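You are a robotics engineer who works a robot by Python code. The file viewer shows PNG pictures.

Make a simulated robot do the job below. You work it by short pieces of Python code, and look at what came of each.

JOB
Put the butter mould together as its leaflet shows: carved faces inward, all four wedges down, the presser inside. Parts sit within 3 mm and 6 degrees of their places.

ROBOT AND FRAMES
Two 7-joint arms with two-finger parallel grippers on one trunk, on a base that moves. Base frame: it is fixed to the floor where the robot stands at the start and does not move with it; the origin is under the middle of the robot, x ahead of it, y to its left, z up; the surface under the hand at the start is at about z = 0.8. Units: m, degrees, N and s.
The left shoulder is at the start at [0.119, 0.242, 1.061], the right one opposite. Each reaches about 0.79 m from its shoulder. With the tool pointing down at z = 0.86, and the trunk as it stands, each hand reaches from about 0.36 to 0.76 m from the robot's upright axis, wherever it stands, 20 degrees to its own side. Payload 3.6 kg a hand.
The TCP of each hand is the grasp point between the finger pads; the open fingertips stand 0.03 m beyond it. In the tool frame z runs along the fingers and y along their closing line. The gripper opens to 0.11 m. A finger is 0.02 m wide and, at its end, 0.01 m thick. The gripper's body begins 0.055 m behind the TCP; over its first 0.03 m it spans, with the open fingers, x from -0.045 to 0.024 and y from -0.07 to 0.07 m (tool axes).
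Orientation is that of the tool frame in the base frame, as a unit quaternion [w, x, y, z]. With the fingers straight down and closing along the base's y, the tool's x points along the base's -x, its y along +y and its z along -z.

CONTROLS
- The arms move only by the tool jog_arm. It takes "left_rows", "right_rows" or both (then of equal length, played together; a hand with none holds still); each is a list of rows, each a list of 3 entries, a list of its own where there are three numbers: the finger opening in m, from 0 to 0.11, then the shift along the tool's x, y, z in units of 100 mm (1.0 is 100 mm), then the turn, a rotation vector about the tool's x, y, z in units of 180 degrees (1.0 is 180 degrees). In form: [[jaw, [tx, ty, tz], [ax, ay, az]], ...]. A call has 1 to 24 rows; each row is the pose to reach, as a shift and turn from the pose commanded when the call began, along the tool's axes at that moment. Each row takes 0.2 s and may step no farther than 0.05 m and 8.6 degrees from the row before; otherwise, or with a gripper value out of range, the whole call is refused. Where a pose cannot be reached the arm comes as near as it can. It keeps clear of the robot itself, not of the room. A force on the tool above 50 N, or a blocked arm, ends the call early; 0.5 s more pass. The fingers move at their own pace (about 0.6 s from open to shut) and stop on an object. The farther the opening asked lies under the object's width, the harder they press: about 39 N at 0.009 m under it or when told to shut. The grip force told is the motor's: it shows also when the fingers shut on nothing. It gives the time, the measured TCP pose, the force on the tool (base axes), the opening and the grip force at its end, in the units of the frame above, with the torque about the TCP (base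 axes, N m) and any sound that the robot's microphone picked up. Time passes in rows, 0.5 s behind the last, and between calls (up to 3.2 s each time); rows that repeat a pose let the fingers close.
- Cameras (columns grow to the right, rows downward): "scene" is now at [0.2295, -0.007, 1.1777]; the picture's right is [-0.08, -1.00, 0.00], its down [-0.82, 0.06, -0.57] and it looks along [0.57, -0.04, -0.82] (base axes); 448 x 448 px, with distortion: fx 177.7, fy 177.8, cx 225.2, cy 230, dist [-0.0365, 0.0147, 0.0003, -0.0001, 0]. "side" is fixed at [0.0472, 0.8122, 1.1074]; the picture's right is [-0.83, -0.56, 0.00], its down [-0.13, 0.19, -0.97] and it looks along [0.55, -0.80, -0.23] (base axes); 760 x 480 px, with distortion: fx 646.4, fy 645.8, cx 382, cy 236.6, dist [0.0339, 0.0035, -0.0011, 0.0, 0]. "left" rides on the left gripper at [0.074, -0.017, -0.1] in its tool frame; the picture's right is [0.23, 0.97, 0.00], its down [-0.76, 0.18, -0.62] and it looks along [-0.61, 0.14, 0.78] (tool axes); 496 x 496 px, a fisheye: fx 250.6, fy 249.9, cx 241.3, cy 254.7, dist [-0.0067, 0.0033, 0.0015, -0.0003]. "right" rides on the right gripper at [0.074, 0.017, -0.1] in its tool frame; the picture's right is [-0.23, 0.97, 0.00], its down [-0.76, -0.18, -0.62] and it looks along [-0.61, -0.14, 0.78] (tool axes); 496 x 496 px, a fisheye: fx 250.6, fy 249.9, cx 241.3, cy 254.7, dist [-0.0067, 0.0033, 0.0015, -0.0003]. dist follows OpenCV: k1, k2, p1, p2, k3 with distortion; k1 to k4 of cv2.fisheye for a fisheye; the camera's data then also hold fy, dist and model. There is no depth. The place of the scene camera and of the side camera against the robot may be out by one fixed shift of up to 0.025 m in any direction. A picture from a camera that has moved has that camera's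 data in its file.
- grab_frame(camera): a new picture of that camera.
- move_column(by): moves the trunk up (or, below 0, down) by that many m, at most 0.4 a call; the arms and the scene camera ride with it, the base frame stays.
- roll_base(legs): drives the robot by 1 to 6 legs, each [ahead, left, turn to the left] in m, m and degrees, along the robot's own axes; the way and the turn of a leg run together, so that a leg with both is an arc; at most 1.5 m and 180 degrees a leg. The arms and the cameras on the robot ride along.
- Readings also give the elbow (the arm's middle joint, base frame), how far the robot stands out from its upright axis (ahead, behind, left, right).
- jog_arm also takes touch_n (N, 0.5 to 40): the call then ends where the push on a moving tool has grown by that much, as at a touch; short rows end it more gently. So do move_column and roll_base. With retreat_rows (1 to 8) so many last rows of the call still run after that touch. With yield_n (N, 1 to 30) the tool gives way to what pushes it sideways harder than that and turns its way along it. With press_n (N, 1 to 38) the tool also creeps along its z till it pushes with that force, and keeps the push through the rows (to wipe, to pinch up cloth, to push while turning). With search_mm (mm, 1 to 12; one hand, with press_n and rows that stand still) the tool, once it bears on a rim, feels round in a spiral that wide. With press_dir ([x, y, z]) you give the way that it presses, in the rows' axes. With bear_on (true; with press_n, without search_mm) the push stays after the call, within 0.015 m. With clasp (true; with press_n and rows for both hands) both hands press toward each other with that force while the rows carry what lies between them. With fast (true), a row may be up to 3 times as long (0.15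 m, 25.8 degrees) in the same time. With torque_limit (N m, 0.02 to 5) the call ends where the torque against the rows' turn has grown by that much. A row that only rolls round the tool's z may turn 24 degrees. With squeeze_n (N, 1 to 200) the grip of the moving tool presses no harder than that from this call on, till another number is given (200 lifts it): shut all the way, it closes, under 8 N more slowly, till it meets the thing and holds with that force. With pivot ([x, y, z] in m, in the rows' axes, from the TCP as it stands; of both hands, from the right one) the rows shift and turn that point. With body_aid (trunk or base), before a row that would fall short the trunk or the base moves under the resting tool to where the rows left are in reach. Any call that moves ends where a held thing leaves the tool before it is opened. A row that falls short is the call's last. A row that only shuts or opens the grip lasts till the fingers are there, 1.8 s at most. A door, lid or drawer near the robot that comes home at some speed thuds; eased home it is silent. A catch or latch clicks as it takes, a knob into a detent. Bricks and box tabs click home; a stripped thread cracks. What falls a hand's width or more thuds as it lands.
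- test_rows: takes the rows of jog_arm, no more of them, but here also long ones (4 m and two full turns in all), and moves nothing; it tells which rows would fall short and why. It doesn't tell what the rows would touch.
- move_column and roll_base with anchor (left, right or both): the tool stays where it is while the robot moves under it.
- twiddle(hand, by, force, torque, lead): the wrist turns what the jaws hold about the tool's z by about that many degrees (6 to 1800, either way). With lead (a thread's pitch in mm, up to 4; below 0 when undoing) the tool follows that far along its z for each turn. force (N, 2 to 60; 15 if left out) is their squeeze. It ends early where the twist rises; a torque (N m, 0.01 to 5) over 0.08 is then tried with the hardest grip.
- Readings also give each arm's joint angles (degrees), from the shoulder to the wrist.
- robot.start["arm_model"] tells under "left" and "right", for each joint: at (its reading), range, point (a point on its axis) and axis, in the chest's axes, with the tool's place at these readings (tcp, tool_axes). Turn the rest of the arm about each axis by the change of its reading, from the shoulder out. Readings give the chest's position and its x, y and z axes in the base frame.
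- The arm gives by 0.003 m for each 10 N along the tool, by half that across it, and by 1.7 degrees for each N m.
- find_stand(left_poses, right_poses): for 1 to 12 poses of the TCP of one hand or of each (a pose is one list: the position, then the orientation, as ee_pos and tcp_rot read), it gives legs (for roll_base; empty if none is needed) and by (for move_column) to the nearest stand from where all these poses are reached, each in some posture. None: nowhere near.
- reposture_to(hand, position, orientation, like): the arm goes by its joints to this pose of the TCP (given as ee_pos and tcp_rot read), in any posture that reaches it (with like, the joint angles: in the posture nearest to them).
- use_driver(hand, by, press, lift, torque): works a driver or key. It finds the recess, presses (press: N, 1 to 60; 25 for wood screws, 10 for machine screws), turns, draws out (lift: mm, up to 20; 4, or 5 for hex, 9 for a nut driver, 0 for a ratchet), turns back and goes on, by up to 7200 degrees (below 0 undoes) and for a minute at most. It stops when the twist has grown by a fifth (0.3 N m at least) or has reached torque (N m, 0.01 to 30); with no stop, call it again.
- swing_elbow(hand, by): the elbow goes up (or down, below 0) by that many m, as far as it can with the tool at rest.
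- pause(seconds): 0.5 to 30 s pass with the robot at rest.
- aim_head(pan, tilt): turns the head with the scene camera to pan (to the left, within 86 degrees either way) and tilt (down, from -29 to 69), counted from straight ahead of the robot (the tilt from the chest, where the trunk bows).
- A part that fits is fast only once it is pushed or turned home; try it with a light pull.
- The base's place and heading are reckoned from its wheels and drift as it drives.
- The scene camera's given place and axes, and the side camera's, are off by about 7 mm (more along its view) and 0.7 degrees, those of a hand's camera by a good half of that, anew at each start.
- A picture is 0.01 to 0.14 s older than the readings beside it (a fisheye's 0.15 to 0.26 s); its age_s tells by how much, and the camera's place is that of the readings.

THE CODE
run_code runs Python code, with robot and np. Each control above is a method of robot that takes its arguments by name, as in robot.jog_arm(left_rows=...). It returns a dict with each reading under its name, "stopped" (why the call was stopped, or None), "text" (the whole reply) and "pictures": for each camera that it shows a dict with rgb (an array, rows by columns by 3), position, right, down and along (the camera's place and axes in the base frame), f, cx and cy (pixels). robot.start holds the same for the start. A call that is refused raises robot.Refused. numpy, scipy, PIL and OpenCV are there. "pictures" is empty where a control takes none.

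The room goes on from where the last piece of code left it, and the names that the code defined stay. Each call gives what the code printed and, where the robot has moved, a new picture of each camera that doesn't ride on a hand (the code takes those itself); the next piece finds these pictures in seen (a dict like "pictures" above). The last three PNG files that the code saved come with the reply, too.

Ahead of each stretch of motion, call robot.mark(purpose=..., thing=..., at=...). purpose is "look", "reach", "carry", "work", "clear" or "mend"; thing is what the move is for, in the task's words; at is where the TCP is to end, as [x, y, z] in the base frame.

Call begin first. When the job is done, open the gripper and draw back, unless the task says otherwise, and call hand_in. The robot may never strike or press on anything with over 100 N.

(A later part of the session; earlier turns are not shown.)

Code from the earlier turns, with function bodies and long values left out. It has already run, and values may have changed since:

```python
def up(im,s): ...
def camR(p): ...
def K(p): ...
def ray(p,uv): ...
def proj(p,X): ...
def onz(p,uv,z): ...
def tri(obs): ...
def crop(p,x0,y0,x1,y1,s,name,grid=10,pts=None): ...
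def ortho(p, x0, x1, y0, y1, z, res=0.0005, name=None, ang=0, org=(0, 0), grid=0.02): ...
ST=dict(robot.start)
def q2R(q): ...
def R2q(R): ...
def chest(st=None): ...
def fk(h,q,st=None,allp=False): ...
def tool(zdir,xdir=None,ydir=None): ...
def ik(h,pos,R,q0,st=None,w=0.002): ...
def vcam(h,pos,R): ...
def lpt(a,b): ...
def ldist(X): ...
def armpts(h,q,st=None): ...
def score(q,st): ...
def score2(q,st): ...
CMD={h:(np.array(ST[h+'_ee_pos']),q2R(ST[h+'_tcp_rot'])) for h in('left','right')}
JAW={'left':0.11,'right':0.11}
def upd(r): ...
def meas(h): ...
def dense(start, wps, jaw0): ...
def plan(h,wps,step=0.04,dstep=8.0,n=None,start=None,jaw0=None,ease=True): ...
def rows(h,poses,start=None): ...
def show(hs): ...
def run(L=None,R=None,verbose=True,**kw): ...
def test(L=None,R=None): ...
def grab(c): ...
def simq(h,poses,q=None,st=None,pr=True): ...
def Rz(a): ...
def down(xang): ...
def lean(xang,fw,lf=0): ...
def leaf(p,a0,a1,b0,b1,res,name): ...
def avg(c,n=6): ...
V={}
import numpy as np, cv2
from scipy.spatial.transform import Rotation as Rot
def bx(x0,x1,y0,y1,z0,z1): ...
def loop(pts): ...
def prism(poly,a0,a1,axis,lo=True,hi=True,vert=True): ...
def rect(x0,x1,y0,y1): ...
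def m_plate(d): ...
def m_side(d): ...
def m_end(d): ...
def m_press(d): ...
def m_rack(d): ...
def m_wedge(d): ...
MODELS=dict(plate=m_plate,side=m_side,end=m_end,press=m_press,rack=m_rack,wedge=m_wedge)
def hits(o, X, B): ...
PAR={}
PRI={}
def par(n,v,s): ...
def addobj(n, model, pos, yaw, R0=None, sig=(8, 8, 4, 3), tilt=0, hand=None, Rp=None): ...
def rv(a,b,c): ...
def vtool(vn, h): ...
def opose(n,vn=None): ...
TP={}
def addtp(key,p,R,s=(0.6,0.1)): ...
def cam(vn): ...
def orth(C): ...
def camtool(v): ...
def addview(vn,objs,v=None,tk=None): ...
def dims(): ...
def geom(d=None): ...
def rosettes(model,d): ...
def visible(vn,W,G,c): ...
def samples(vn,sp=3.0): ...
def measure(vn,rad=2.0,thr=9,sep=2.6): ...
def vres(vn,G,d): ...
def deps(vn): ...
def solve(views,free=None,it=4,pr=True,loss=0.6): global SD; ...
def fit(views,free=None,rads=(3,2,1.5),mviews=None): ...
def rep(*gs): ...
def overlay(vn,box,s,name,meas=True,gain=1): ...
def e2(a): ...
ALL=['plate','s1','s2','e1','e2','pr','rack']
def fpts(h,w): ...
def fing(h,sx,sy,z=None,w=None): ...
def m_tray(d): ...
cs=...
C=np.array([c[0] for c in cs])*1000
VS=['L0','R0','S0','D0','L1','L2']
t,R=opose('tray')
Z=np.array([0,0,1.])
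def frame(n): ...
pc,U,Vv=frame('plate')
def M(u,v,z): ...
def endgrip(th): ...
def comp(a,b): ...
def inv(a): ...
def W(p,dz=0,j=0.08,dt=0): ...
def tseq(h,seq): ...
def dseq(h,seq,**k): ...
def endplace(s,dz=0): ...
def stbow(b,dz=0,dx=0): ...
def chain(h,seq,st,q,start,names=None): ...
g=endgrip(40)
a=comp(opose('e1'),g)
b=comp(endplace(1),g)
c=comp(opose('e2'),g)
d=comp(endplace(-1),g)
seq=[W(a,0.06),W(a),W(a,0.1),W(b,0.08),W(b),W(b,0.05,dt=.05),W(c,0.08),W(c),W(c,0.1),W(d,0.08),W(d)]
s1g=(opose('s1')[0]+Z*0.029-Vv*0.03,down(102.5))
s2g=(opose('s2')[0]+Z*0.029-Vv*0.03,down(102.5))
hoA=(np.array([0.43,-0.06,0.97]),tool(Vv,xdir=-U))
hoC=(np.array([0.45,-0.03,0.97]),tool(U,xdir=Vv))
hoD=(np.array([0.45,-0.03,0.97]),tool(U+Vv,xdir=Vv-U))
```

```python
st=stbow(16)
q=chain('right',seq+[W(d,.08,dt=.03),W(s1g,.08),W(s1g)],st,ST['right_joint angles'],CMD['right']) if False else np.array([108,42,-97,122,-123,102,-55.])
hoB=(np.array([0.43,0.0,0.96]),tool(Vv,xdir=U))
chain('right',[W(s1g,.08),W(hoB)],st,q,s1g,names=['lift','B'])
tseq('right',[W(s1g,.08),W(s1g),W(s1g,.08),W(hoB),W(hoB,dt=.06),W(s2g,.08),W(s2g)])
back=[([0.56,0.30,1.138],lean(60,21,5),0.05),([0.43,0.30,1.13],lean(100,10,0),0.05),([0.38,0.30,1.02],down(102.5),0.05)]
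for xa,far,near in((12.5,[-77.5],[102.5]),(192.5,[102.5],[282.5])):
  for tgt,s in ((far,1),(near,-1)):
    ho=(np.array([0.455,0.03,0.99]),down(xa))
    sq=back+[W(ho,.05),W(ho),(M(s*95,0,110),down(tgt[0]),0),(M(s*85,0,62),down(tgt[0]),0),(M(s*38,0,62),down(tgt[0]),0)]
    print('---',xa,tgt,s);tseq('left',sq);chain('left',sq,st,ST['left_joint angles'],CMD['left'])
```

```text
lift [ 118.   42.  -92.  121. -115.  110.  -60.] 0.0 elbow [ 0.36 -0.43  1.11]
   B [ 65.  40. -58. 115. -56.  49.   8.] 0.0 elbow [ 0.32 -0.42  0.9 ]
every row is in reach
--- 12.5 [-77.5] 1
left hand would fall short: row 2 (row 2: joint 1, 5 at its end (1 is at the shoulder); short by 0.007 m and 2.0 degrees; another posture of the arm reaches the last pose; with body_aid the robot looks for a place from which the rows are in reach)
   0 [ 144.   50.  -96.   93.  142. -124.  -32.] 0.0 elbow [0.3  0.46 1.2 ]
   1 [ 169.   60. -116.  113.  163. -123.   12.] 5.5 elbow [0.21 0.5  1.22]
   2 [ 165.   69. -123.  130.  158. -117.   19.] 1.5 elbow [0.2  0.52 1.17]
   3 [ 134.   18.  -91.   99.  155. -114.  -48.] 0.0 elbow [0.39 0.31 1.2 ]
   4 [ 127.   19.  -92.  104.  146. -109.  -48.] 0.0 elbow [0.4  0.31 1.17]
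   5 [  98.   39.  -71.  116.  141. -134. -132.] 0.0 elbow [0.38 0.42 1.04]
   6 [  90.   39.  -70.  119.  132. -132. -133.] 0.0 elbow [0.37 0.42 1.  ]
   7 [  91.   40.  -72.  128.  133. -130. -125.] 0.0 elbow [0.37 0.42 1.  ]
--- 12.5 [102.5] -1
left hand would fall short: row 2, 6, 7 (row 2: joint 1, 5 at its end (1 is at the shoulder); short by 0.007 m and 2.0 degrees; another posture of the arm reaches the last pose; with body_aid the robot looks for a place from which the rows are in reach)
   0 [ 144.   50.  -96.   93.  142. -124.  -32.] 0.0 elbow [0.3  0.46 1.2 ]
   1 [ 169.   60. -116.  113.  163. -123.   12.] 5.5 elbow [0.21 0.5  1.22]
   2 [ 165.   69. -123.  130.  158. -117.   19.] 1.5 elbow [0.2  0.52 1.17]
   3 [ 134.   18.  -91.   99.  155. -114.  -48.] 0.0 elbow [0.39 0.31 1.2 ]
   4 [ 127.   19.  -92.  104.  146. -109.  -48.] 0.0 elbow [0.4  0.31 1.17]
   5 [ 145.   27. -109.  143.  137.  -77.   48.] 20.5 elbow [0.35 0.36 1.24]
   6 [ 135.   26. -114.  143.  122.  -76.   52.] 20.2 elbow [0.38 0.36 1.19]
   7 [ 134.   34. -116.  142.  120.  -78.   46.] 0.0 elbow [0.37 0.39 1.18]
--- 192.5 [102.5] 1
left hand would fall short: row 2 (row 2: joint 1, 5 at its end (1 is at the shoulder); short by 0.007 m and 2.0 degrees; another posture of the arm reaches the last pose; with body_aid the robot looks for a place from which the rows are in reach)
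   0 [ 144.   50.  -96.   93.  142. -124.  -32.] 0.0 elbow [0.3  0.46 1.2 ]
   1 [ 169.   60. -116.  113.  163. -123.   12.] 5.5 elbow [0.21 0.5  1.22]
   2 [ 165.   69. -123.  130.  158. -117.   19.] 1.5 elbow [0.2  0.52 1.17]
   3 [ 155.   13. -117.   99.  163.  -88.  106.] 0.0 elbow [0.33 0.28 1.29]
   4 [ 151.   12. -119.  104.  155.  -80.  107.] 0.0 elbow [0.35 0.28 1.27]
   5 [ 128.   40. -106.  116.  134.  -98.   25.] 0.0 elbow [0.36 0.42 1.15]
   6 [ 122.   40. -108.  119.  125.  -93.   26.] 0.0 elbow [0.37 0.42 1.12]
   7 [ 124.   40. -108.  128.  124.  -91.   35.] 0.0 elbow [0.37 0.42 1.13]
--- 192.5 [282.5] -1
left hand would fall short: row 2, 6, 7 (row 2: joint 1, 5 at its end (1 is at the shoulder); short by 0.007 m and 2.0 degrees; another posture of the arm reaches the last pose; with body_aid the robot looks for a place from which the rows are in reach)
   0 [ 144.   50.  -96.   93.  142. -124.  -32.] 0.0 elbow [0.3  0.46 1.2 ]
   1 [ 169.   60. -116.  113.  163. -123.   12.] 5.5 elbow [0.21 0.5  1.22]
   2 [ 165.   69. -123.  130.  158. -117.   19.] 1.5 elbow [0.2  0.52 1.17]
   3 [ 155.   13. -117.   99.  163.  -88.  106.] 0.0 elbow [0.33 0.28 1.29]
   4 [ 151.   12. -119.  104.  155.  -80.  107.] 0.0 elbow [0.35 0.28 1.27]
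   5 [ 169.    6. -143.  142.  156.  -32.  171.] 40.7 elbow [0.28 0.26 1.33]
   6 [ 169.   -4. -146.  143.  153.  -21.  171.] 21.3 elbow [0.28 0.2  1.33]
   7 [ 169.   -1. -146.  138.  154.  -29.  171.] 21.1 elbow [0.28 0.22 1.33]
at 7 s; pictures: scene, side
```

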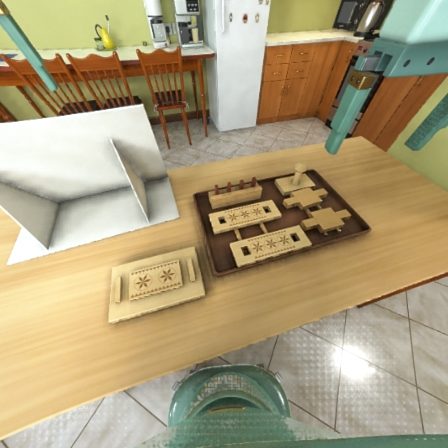

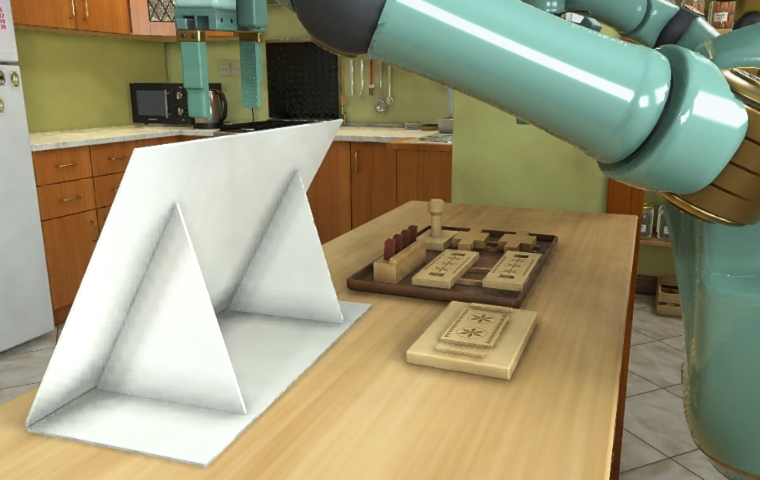

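```python
def lerp(a,b,s):
    return (np.array(a[0])+s*(np.array(b[0])-np.array(a[0])),a[1]@Rot.from_rotvec(Rot.from_matrix(a[1].T@b[1]).as_rotvec()*s).as_matrix(),a[2]+s*(b[2]-a[2]))
def smooth(h,wps,f=0.45,start=None,jaw0=None,**k):
    s0=start or CMD[h];A=[(s0[0],s0[1],JAW[h] if jaw0 is None else jaw0)]
    for w in wps: A.append((np.array(w[0],float),w[1] if w[1] is not None else A[-1][1],w[2] if len(w)>2 and w[2] is not None else A[-1][2]))
    out=[]
    for i in range(1,len(A)-1):
        a=lerp(A[i],A[i-1],f);b=lerp(A[i],A[i+1],f)
        for s in np.linspace(0,1,7): out.append(lerp(lerp(a,A[i],s),lerp(A[i],b,s),s))
    out.append(A[-1])
    return plan(h,out,start=start,jaw0=jaw0,**k)
def clear_leaf(pl):
    Q=simq('left',pl);print('leaflet clearance',[round(float((ldist(armpts('left',q)[0])-armpts('left',q)[1]).min()),3) for q in Q])
g=endgrip(40);a=comp(opose('e1'),g)
plL=smooth('left',[([0.585,0.315,1.142],lean(20,18,3),0.06),([0.46,0.30,1.138],lean(20,14,3),0.04),([0.415,0.30,1.07],lean(20,5,0),0.04),([0.40,0.30,1.01],down(20),0.04)],step=0.03)
pre=W(a,0.025,0.085,0.035)
plR=smooth('right',[([0.445,-0.28,0.95],lerp((0,CMD['right'][1],0),(0,a[1],0),0.8)[1],0.09),pre],step=0.03,n=len(plL))
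clear_leaf(plL);simq('right',plR);print(len(plL),len(plR));test(L=plL,R=plR)
```

```text
left n 12 end q [ 145.   70. -104.  127.  157. -124.  -59.] min [ 134.   42. -104.   71.  148. -140.  -76.] max [ 153.   70.  -86.  127.  163. -124.  -56.] err [0. 0.]
leaflet clearance [0.056, 0.057, 0.047, 0.043, 0.05, 0.062, 0.075, 0.087, 0.1, 0.091, 0.068, 0.059]
right n 12 end q [  41.   87.  -30.  143. -143.   71. -151.] min [  41.   52.  -96.  113. -143.   71. -163.] max [ 141.   87.  -30.  143. -108.  126. -150.] err [16.8  1.7]
12 12
right hand would fall short: row 9, 10, 11, 12 (row 9: joint 4 at its end (1 is at the shoulder); short by 0.014 m and 3.0 degrees; the last pose is in reach with the trunk moved by 0.05 m; with body_aid the robot looks for a place from which the rows are in reach)
at 7 s; pictures: scene, side
```

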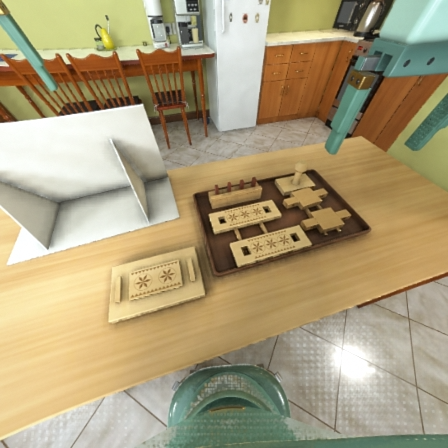

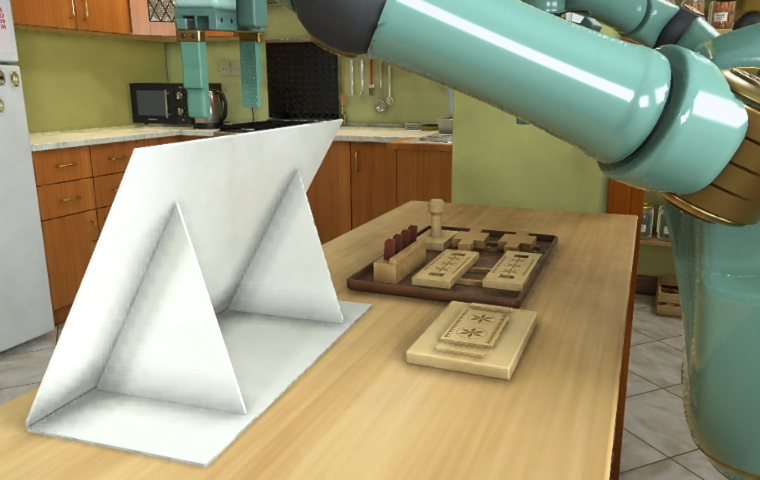

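```python
g=endgrip(36);a=comp(opose('e1'),g)
pre=W(a,0.045,0.085,0.0)
plR=smooth('right',[([0.475,-0.285,0.96],lerp((0,CMD['right'][1],0),(0,a[1],0),0.75)[1],0.09),pre],step=0.03,n=len(plL))
simq('right',plR);r=test(L=plL,R=plR)
if 'every row' in r['text']:
    robot.mark(purpose='reach',thing='first end board',at=a[0].tolist())
    run(L=plL,R=plR)
    addview('R1',ALL+['tray'],avg('right'));addview('L3',ALL+['tray'],avg('left'))
    up(V['R1']['rgb'],2).save('a.png');up(V['L3']['rgb'],2).save('b.png')
```

```text
right n 12 end q [ 114.   83. -104.  141. -143.   73. -146.] min [ 114.   52. -104.  112. -143.   73. -163.] max [ 141.   83.  -94.  141. -108.  126. -146.] err [0. 0.]
every row is in reach
t 9.9 ["left joints allow a turn about the tool's z of: [120.0, -240.0]", "right joints allow a turn about the tool's z of: [320.0, -20.0]"] chest [0.0998, -0.0004, 1.068]
left pos [0.3991 0.3005 1.0101] err mm [-0.9  0.5  0.1] rot err [-0.1  0.1  0.3] F [0.0, 0.7, -0.1] T [-0.01, -0.01, -0.03] w 0.0405 g 0.1 q [143.0, 70.1, -102.6, 127.5, 157.3, -124.4, -58.0]
right pos [ 0.4687 -0.2953  0.8852] err mm [ 0.1 -0.4 -0.7] rot err [0.  0.  0.1] F [0.0, 0.0, -0.2] T [-0.01, -0.01, 0.04] w 0.0862 g 0.1 q [111.8, 83.1, -102.1, 141.4, -143.2, 72.8, -146.1]
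at 10 s; pictures: scene, side, a.png, b.png
```

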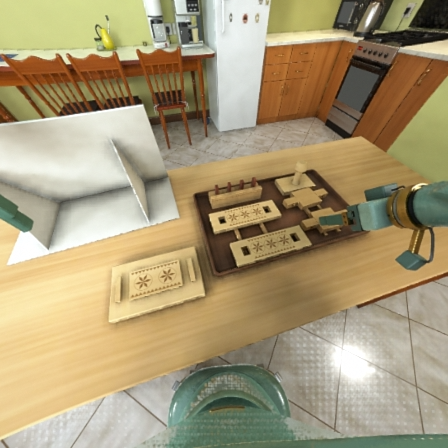

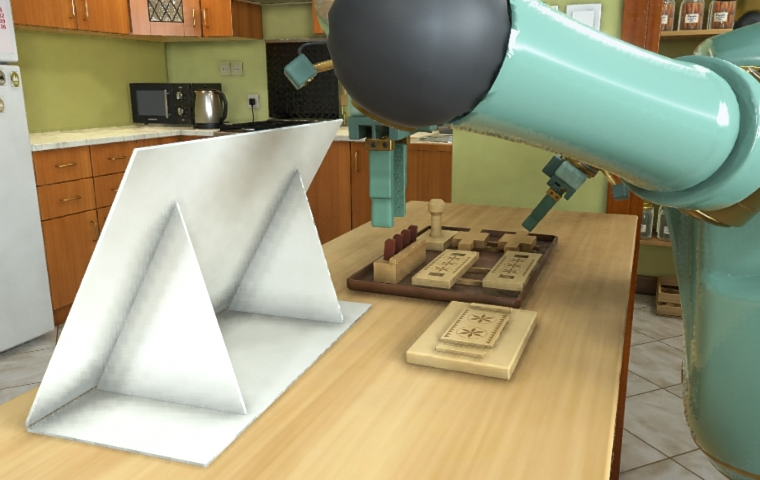

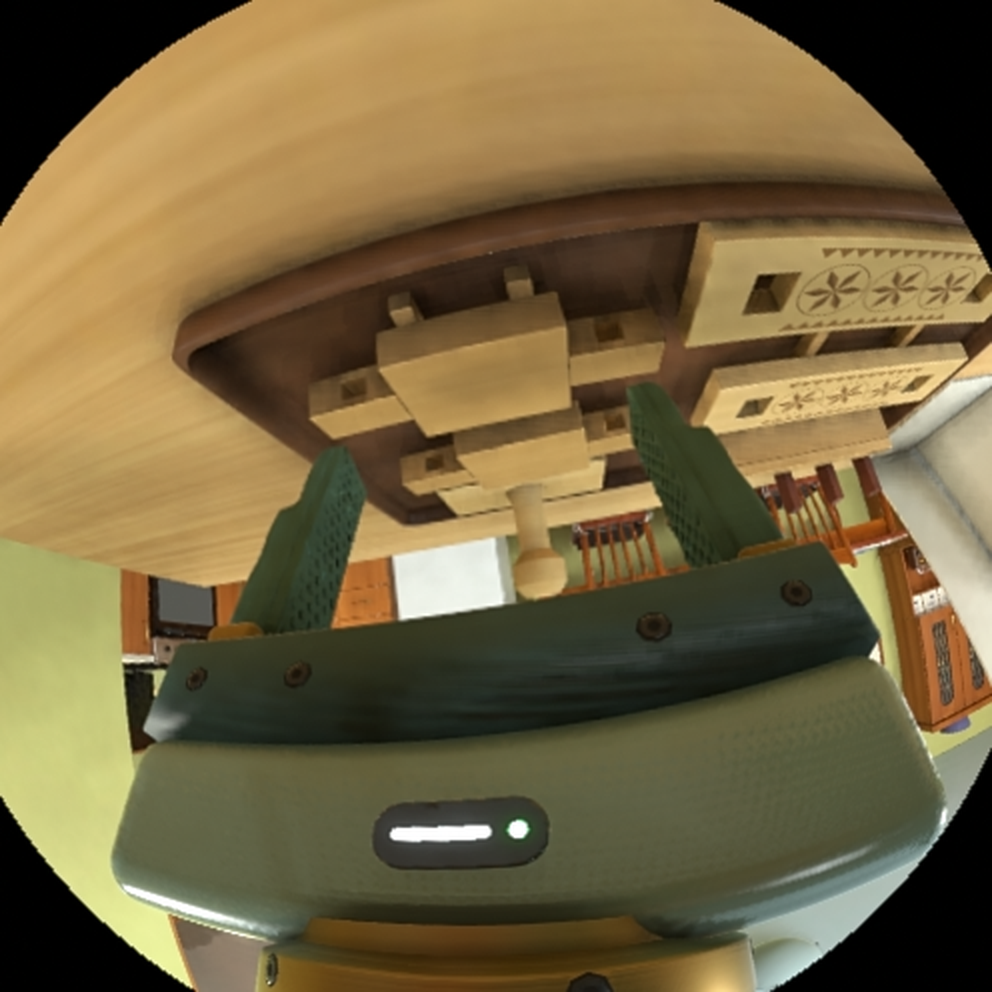

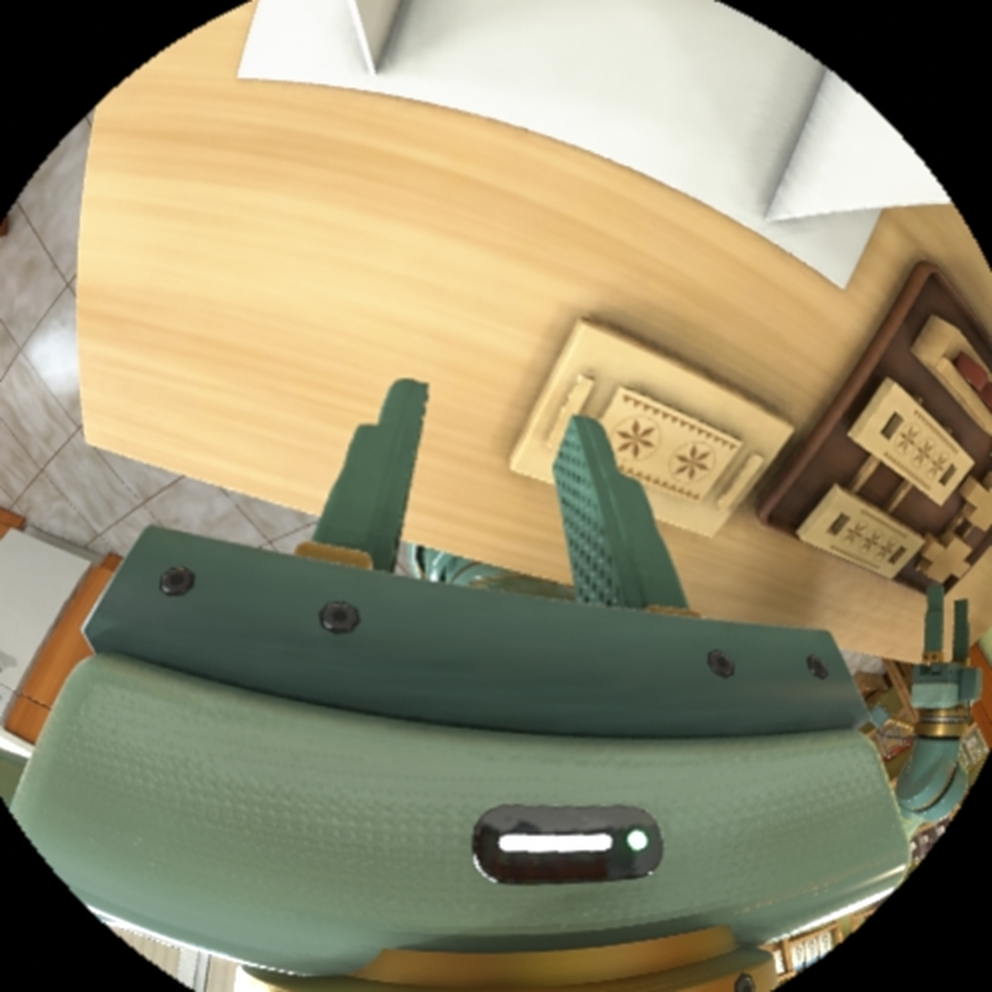

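```python
def m_end(d):
    W,H,T=d['eW']/2,d['eH']/2,d['eT']/2;L,h=d['tL']/2,d['tH']/2;a,b,w=d['g0'],d['g1'],d['gW']/2
    B=[bx(-H,H,-W,W,-T,T),bx(-h,h,-L,L,-T,T)]
    poly=[(-H,-W),(-h,-W),(-h,-L),(h,-L),(h,-W),(H,-W),(H,W),(h,W),(h,L),(-h,L),(-h,W),(-H,W)]
    E=prism(poly,-T,T,2)
    for s in(-1,1): E+=prism(rect(s*a,s*b,-w,w),-h,h,0,vert=False)
    return B,E
MODELS['end']=m_end
for k,v in dict(g0=43,g1=55,gW=9).items(): par('D.'+k,v,2)
for vn in VS+['R1','L3']:
    V[vn]['objs']=[o for o in V[vn]['objs'] if o!='tray']
    V[vn]['M']=[m for m in V[vn].get('M',[]) if m['o']!='tray']
def addtp(key,p,R,s=(0.8,0.15)):
    TP[key]=(p,R)
    for k in 'xyz': par(key+'.'+k,0,s[0])
    for k in 'abc': par(key+'.'+k,0,s[1])
for k in list(PRI):
    if k[0]=='T' and '.' in k: PRI[k]=(0,0.8 if k[-1] in 'xyz' else 0.15)
V['R1']['skip']=['pr','rack'];V['L3']['skip']=['pr','e1','e2']
fit(['R1','L3'],free=['TR1','TL3'],rads=(4,3,2))
VS=['L0','R0','S0','D0','L1','L2','R1','L3']
fit(VS,rads=(2,1.5,1.5))
rep('D',*ALL,'left','right','scene','side',*[k for k in TP])
overlay('R1',(140,100,400,270),5,'a.png',gain=1.2);crop(V['R1'],140,120,350,260,6,'b.png')
for vn in('R1','L3'):
    print(vn,(vtool(vn,V[vn]['cam'])[0]-V[vn]['cmd'][0])*1000,(V[vn]['tcp'][0]-V[vn]['cmd'][0])*1000,(TP['T'+vn][0]-V[vn]['cmd'][0])*1000)
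```

```text
{'R1': (641, 6, 0.29), 'L3': (263, 7, 0.23)}
{'L0': (484, 8, 0.13), 'R0': (509, 6, 0.14), 'S0': (338, 8, 0.14), 'D0': (516, 8, 0.21), 'L1': (64, 0, 0.13), 'L2': (43, 0, 0.09), 'R1': (645, 6, 0.18), 'L3': (254, 7, 0.17)}
D pL=188.60(0.4) pW=118.02(0.4) pH=11.42(0.2) cL=107.43(0.5) cW=61.75(0.3) cH=6.81(0.2) r0=72.11(0.4) r1=81.14(0.3) rW=54.53(1.2) rH=5.85(0.3) sL=183.46(0.4) sH=59.36(0.2) sT=11.29(0.1) mC=62.98(0.2) mW=17.82(0.3) mH=23.70(0.4) eW=62.71(0.3) eH=59.13(0.3) eT=15.20(0.1) tL=134.80(0.6) tH=21.68(0.3) qL=107.46(0.8) qW=61.06(0.6) qH=14.22(0.5) kL=148.15(1.1) kW=37.60(0.4) kH=31.48(0.6) kw=11.22(0.4) kh=6.85(0.7) wW=18.00(3.0) wT=8.00(3.0) wH=35.00(3.0) pR=25.45(0.1) sR=33.99(0.1) yL=405.00(5.0) yW=275.00(5.0) yH=13.00(2.0) yT=4.00(2.0) g0=43.03(0.4) g1=53.28(0.4) gW=8.16(0.5)
plate x=379.61(0.6) y=136.04(0.5) z=815.18(0.8) a=12.61(0.1)
s1 x=444.42(0.6) y=-125.14(0.5) z=819.88(0.8) a=12.60(0.1)
s2 x=538.59(0.6) y=-76.40(0.5) z=819.76(0.8) a=12.62(0.1)
e1 x=507.80(0.8) y=-285.54(0.6) z=821.70(0.8) a=12.62(0.2)
e2 x=589.84(0.8) y=-259.05(0.7) z=821.52(0.8) a=16.36(0.2)
pr x=661.48(0.9) y=-251.13(0.9) z=821.04(0.9) a=12.74(0.4)
rack x=617.06(0.7) y=-57.69(0.8) z=837.71(0.9) a=12.74(0.2)
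left x=-4.97(0.5) y=-2.02(0.3) z=1.41(0.8) a=0.10(0.1) b=-0.03(0.1) c=0.02(0.1)
right x=1.91(0.5) y=-1.83(0.4) z=-1.14(0.9) a=-0.47(0.1) b=0.06(0.1) c=0.02(0.1)
scene x=6.93(1.3) y=0.34(1.5) z=4.03(1.3) a=0.49(0.2) b=-0.57(0.2) c=0.33(0.2)
side x=1.75(1.8) y=4.93(1.8) z=8.27(1.5) a=0.30(0.1) b=0.00(0.1) c=0.31(0.1)
TL0 x=-0.23(0.6) y=1.35(0.6) z=0.23(0.6) a=0.00(0.1) b=0.01(0.1) c=-0.08(0.1)
TR0 x=0.11(0.6) y=0.16(0.6) z=-0.91(0.6) a=0.07(0.1) b=0.09(0.1) c=-0.03(0.1)
TL1 x=0.43(0.7) y=0.09(0.8) z=-0.30(0.8) a=0.13(0.1) b=-0.06(0.1) c=0.17(0.1)
TL2 x=0.12(0.7) y=-0.05(0.8) z=0.07(0.8) a=-0.03(0.1) b=-0.02(0.1) c=0.05(0.1)
TR1 x=-1.00(0.6) y=-0.82(0.6) z=0.42(0.5) a=0.00(0.1) b=-0.12(0.1) c=0.05(0.1)
TL3 x=0.36(0.7) y=-0.82(0.6) z=0.02(0.6) a=-0.01(0.1) b=0.06(0.1) c=0.02(0.1)
R1 [-0.8943  0.6422 -0.6126] [ 0.0621 -0.3952 -0.6893] [ 0.1017  1.4591 -1.028 ]
L3 [-1.0378 -1.3981  0.3567] [-0.9  0.5  0.1] [-1.4017 -0.5804  0.3346]
at 10 s; pictures: a.png, b.png
```

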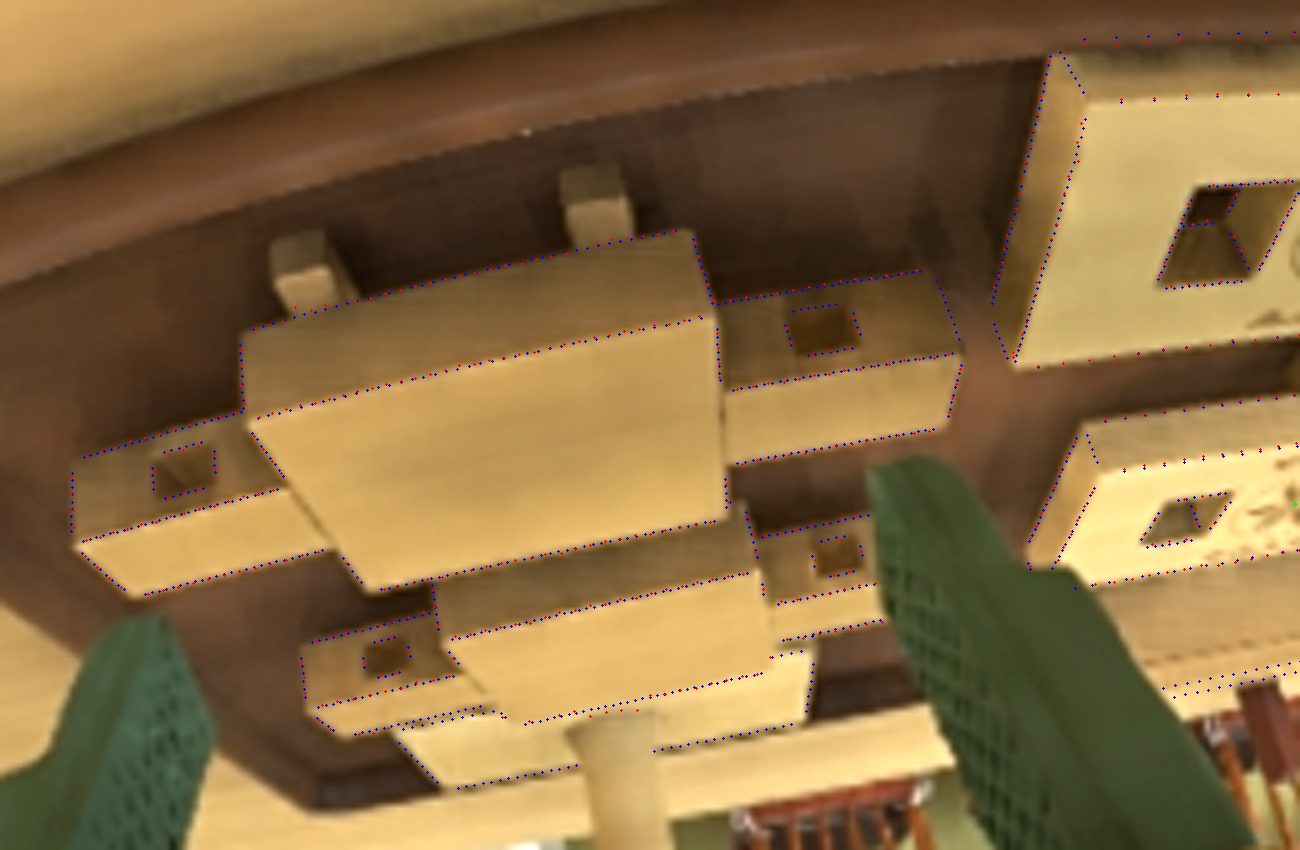

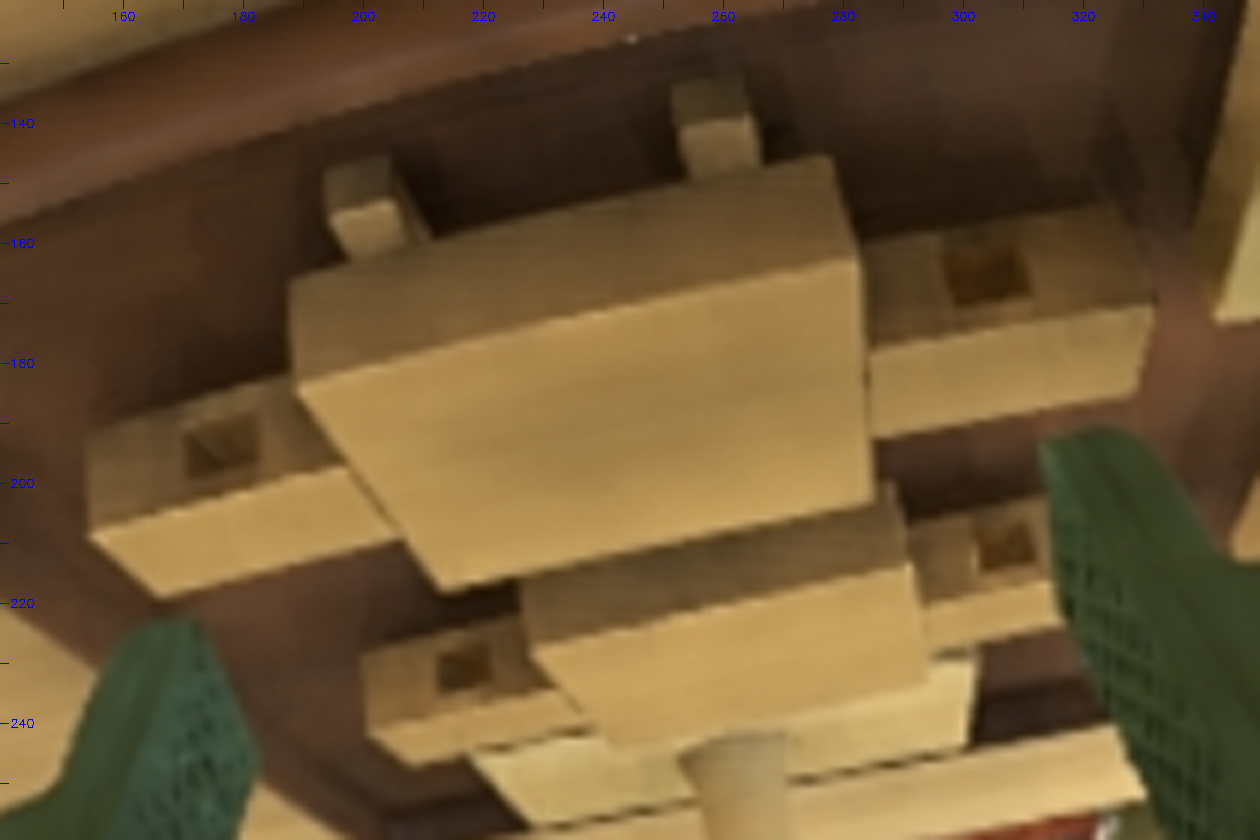

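```python
def herr(vn,h=None):
    h=h or V[vn]['cam'];p,R=vtool(vn,h);pc_,Rc=V[vn]['cmd'];return p-pc_,R@Rc.T
def tocmd(pose,e,rot=True): return (pose[0]-e[0],(e[1].T if rot else np.eye(3))@pose[1])
def hold(h,j,n): return [(CMD[h][0],CMD[h][1],j)]*n
e=herr('R1');print(e[0],np.degrees(Rot.from_matrix(e[1]).as_rotvec()))
a=tocmd(comp(opose('e1'),g),e)
pl=plan('right',[W(a,0,0.078)],step=0.018)
pl+=[(a[0],a[1],0.05)]*3
robot.mark(purpose='reach',thing='first end board',at=a[0].tolist())
run(R=pl)
addview('R2',['s1','s2','e1','e2'],avg('right'))
up(V['R2']['rgb'],2).save('a.png')
```

```text
[-0.0009  0.0006 -0.0006] [0.184  0.101  0.2569]
t 12.8 ["right joints allow a turn about the tool's z of: [320.0, -30.0]"] chest [0.0998, -0.0005, 1.068]
right pos [ 0.47   -0.2948  0.8419] err mm [-0.4 -0.  -0.1] rot err [-0.2  0.1  0.2] F [-1.6, -0.1, -0.2] T [0.0, 0.03, 0.02] w 0.0625 g 39.3 q [105.0, 81.6, -105.3, 139.4, -151.6, 67.2, -140.3]
at 13 s; pictures: scene, side, a.png
```

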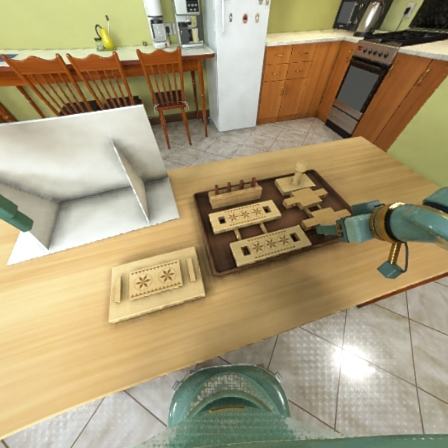

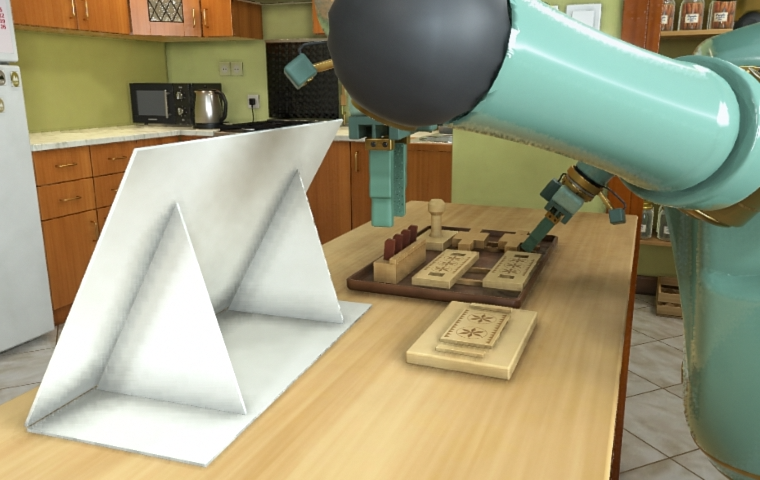

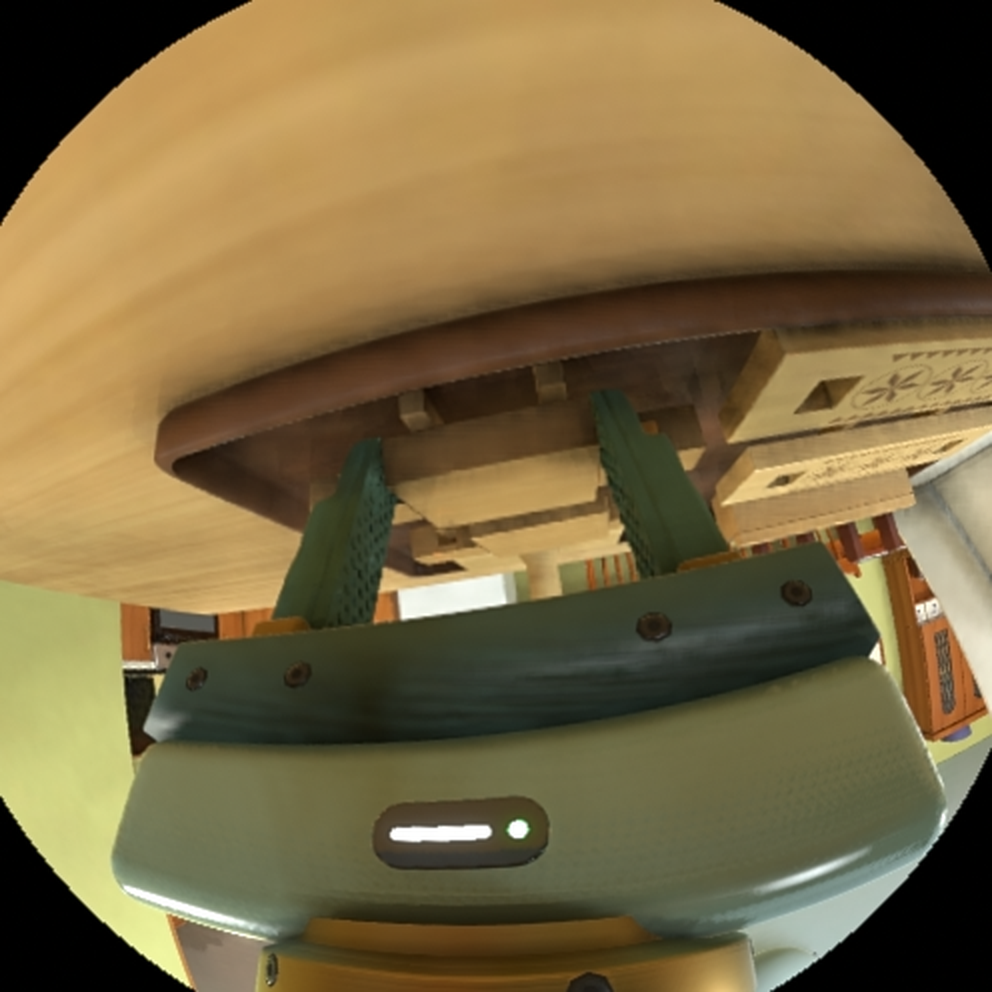

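```python
def corners(model):
    B=geom()[model][0];return np.array([[b[i,0],b[j,1],b[k,2]] for b in B for i in(0,1) for j in(0,1) for k in(0,1)])/1000
def lowest(pl,g,model):
    C=corners(model);gi=inv(g)
    return [round(float((comp(p,gi)[0]+C@comp(p,gi)[1].T)[:,2].min()),3) for p in pl]
pc,U,Vv=frame('plate')
def mid(a,b,s,pos,j): return (np.array(pos,float),lerp((0,a[1],0),(0,b[1],0),s)[1],j)
b=comp(endplace(1),g);a=CMD['right']
pl=smooth('right',[mid(a,b,0.0,a[0]+[0.012,0,0.06],.05),mid(a,b,0.35,[0.47,-0.13,0.98],.05),mid(a,b,0.9,[0.39,0.13,0.975],.05),W(b,0.06,.05),W(b,0.02,.05)],step=0.04,dstep=8)
print(lowest(pl,g,'end'));simq('right',pl);r=test(R=pl)
if 'every row' in r['text']:
    robot.mark(purpose='carry',thing='first end board',at=b[0].tolist())
    run(R=pl)
    Rv=avg('right');Lv=avg('left');Sv=avg('scene');Dv=avg('side')
    up(Rv['rgb'],2).save('a.png');up(Lv['rgb'],2).save('b.png')
```

```text
[0.837, 0.867, 0.881, 0.889, 0.895, 0.9, 0.902, 0.903, 0.903, 0.902, 0.9, 0.898, 0.897, 0.896, 0.895, 0.893, 0.882, 0.851, 0.836]
right n 19 end q [  79.    6.  -74.  109. -123.   65.  -26.] min [  79.    6. -103.  109. -147.   65. -145.] max [ 119.   82.  -70.  140. -105.   96.  -25.] err [0. 0.]
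every row is in reach
t 17.1 ["right joints allow a turn about the tool's z of: [230.0, -160.0]"] chest [0.1007, 0.0006, 1.0657]
right pos [0.3699 0.1782 0.9044] err mm [-0.2 -0.1  0. ] rot err [ 0.2 -0.  -0.1] F [-0.9, 0.2, -0.2] T [0.02, -0.03, 0.0] w 0.0625 g 38.6 q [82.7, 7.2, -76.7, 109.5, -120.1, 61.7, -23.6]
at 17 s; pictures: scene, side, a.png, b.png
```

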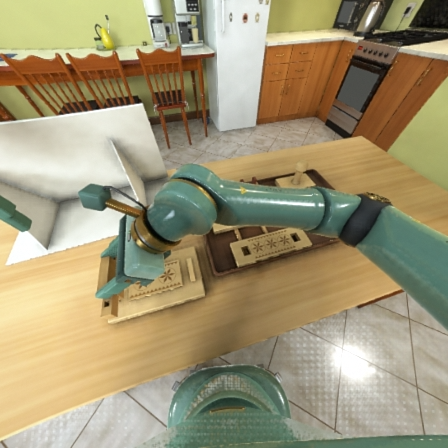

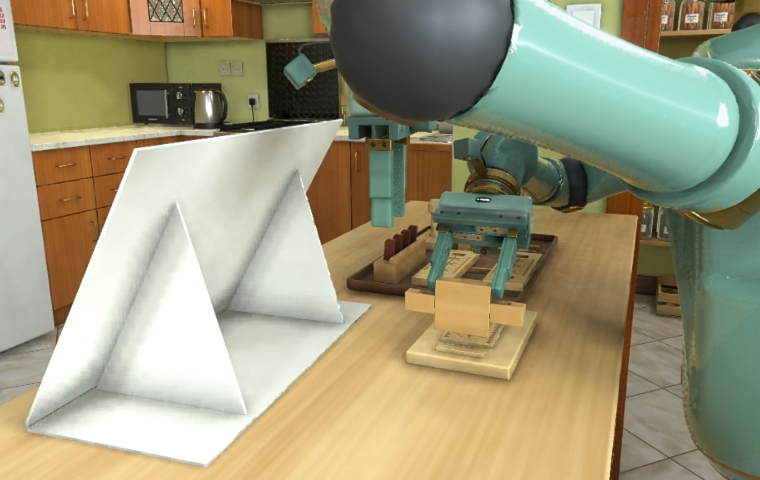

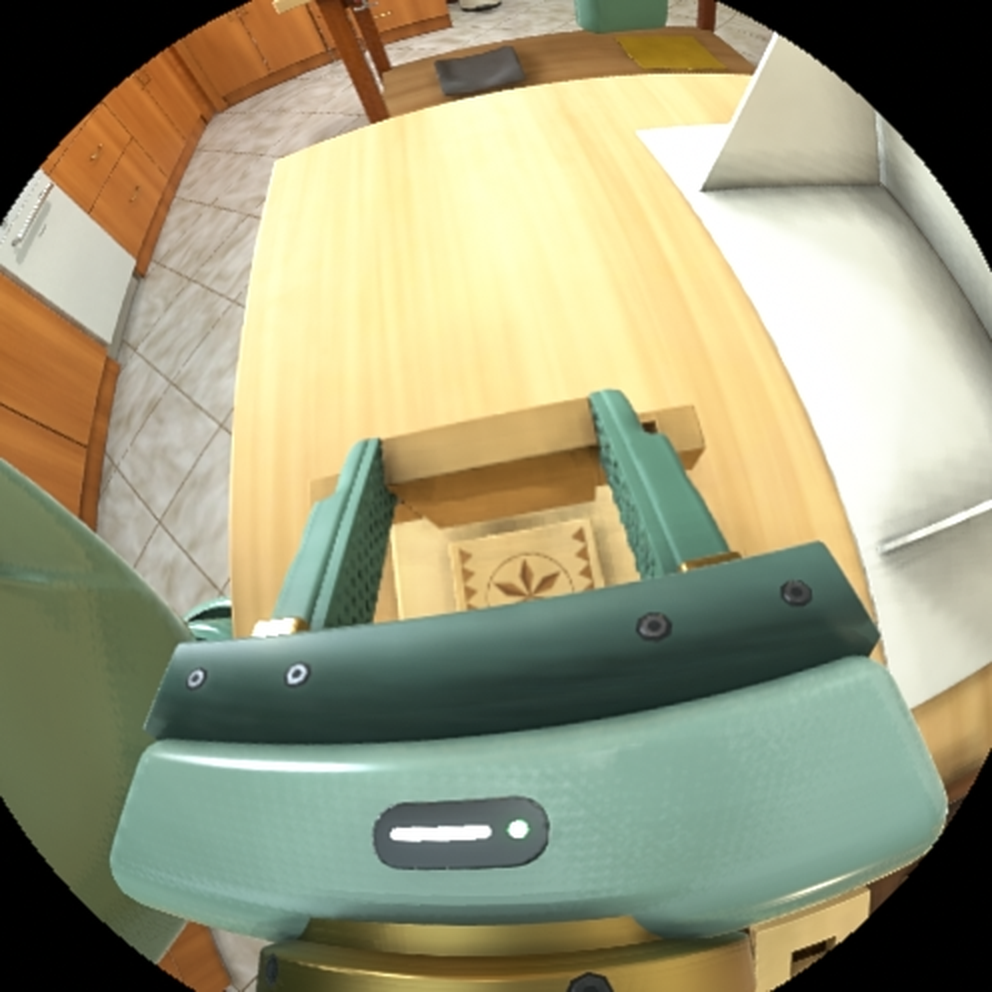

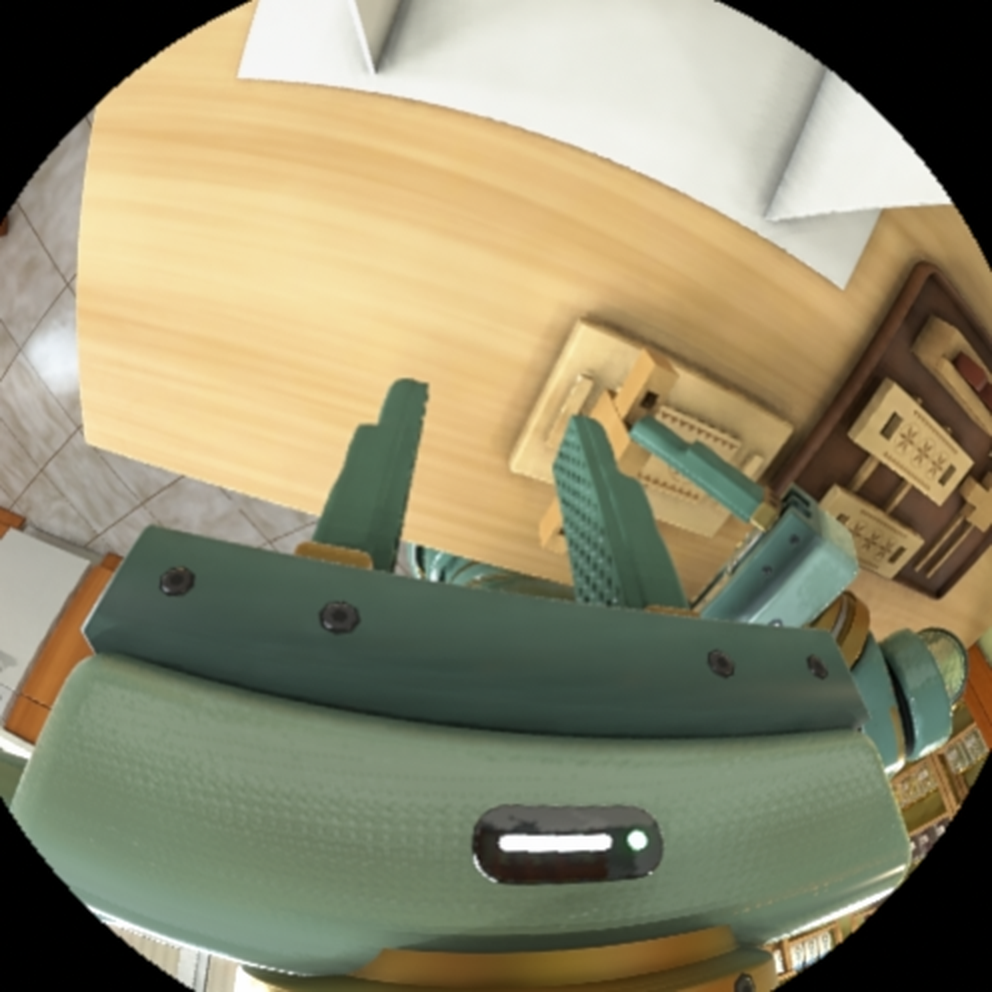

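```python
def addheld(n,model,h,pose,sig=(2,2,2,2),tilt=2):
    addobj(n,model,pose[0]*1000,0,R0=pose[1],sig=sig,tilt=tilt,hand=h)
def snap(tag,objs,pics=None,cams='RLSD'):
    nmz=dict(R='right',L='left',S='scene',D='side');tk={nmz[c]:'T'+c+tag for c in 'RL' if c in cams}
    out=[]
    for c in cams:
        addview(c+tag,objs,pics[c] if pics else avg(nmz[c]),tk);out.append(c+tag)
    return out
def inplate(pose):
    t,R=opose('plate');return R.T@(pose[0]-t)*1000,R.T@pose[1]
def rdev(Ra,Rb):
    # turn of Ra from Rb, about the plate's u,v,z
    return opose('plate')[1].T@np.degrees(Rot.from_matrix(Ra@Rb.T).as_rotvec())
def boxof(vn,X,r):
    u=proj(cam(vn),X)[0];H_,W_=V[vn]['mask'].shape
    x0=int(np.clip(u[0]-r*1.25,0,W_-2.5*r));y0=int(np.clip(u[1]-r,0,H_-2*r));return (x0,y0,x0+int(2.5*r),y0+2*r)
addheld('h1','end','right',inv(g))
vs=snap('a',['plate','s1','s2','h1'],dict(R=Rv,L=Lv,S=Sv,D=Dv))
fit(vs,free=['h1','TRa','TLa','Sa'],rads=(4,3,2,1.5))
rep('h1','TRa','TLa','Sa');print(inv(g)[0]*1000)
hp=opose('h1','Ra');print('end in plate',inplate(hp)[0],rdev(hp[1],endplace(1)[1]));print(herr('Ra')[0]*1000)
overlay('Ra',(140,180,370,320),6,'a.png');overlay('Da',(390,260,550,390),7,'b.png');overlay('La',(240,140,410,290),7,'c.png')
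```

```text
{'Ra': (227, 0, 0.23), 'La': (214, 5, 0.17), 'Sa': (107, 3, 0.13), 'Da': (367, 0, 0.26)}
h1 x=-18.98(0.2) y=0.41(0.2) z=39.77(0.3) a=-0.26(0.1) b=-0.47(0.2) c=-0.18(0.2)
TRa x=-0.52(0.2) y=0.23(0.2) z=2.04(0.3) a=-0.02(0.1) b=-0.07(0.1) c=-0.04(0.1)
TLa x=0.70(0.5) y=-0.30(0.3) z=-0.40(0.5) a=-0.10(0.1) b=0.02(0.1) c=-0.01(0.1)
Sa x=-0.07(0.4) y=0.06(0.5) z=0.21(0.4) a=0.03(0.1) b=-0.01(0.1) c=-0.02(0.1)
[-20.1836   0.      38.951 ]
end in plate [ 1.1537 63.2263 52.7458] [ 0.0779 -0.6688 -0.4834]
[ 0.8016 -1.1754  2.1547]
at 17 s; pictures: a.png, b.png, c.png
```

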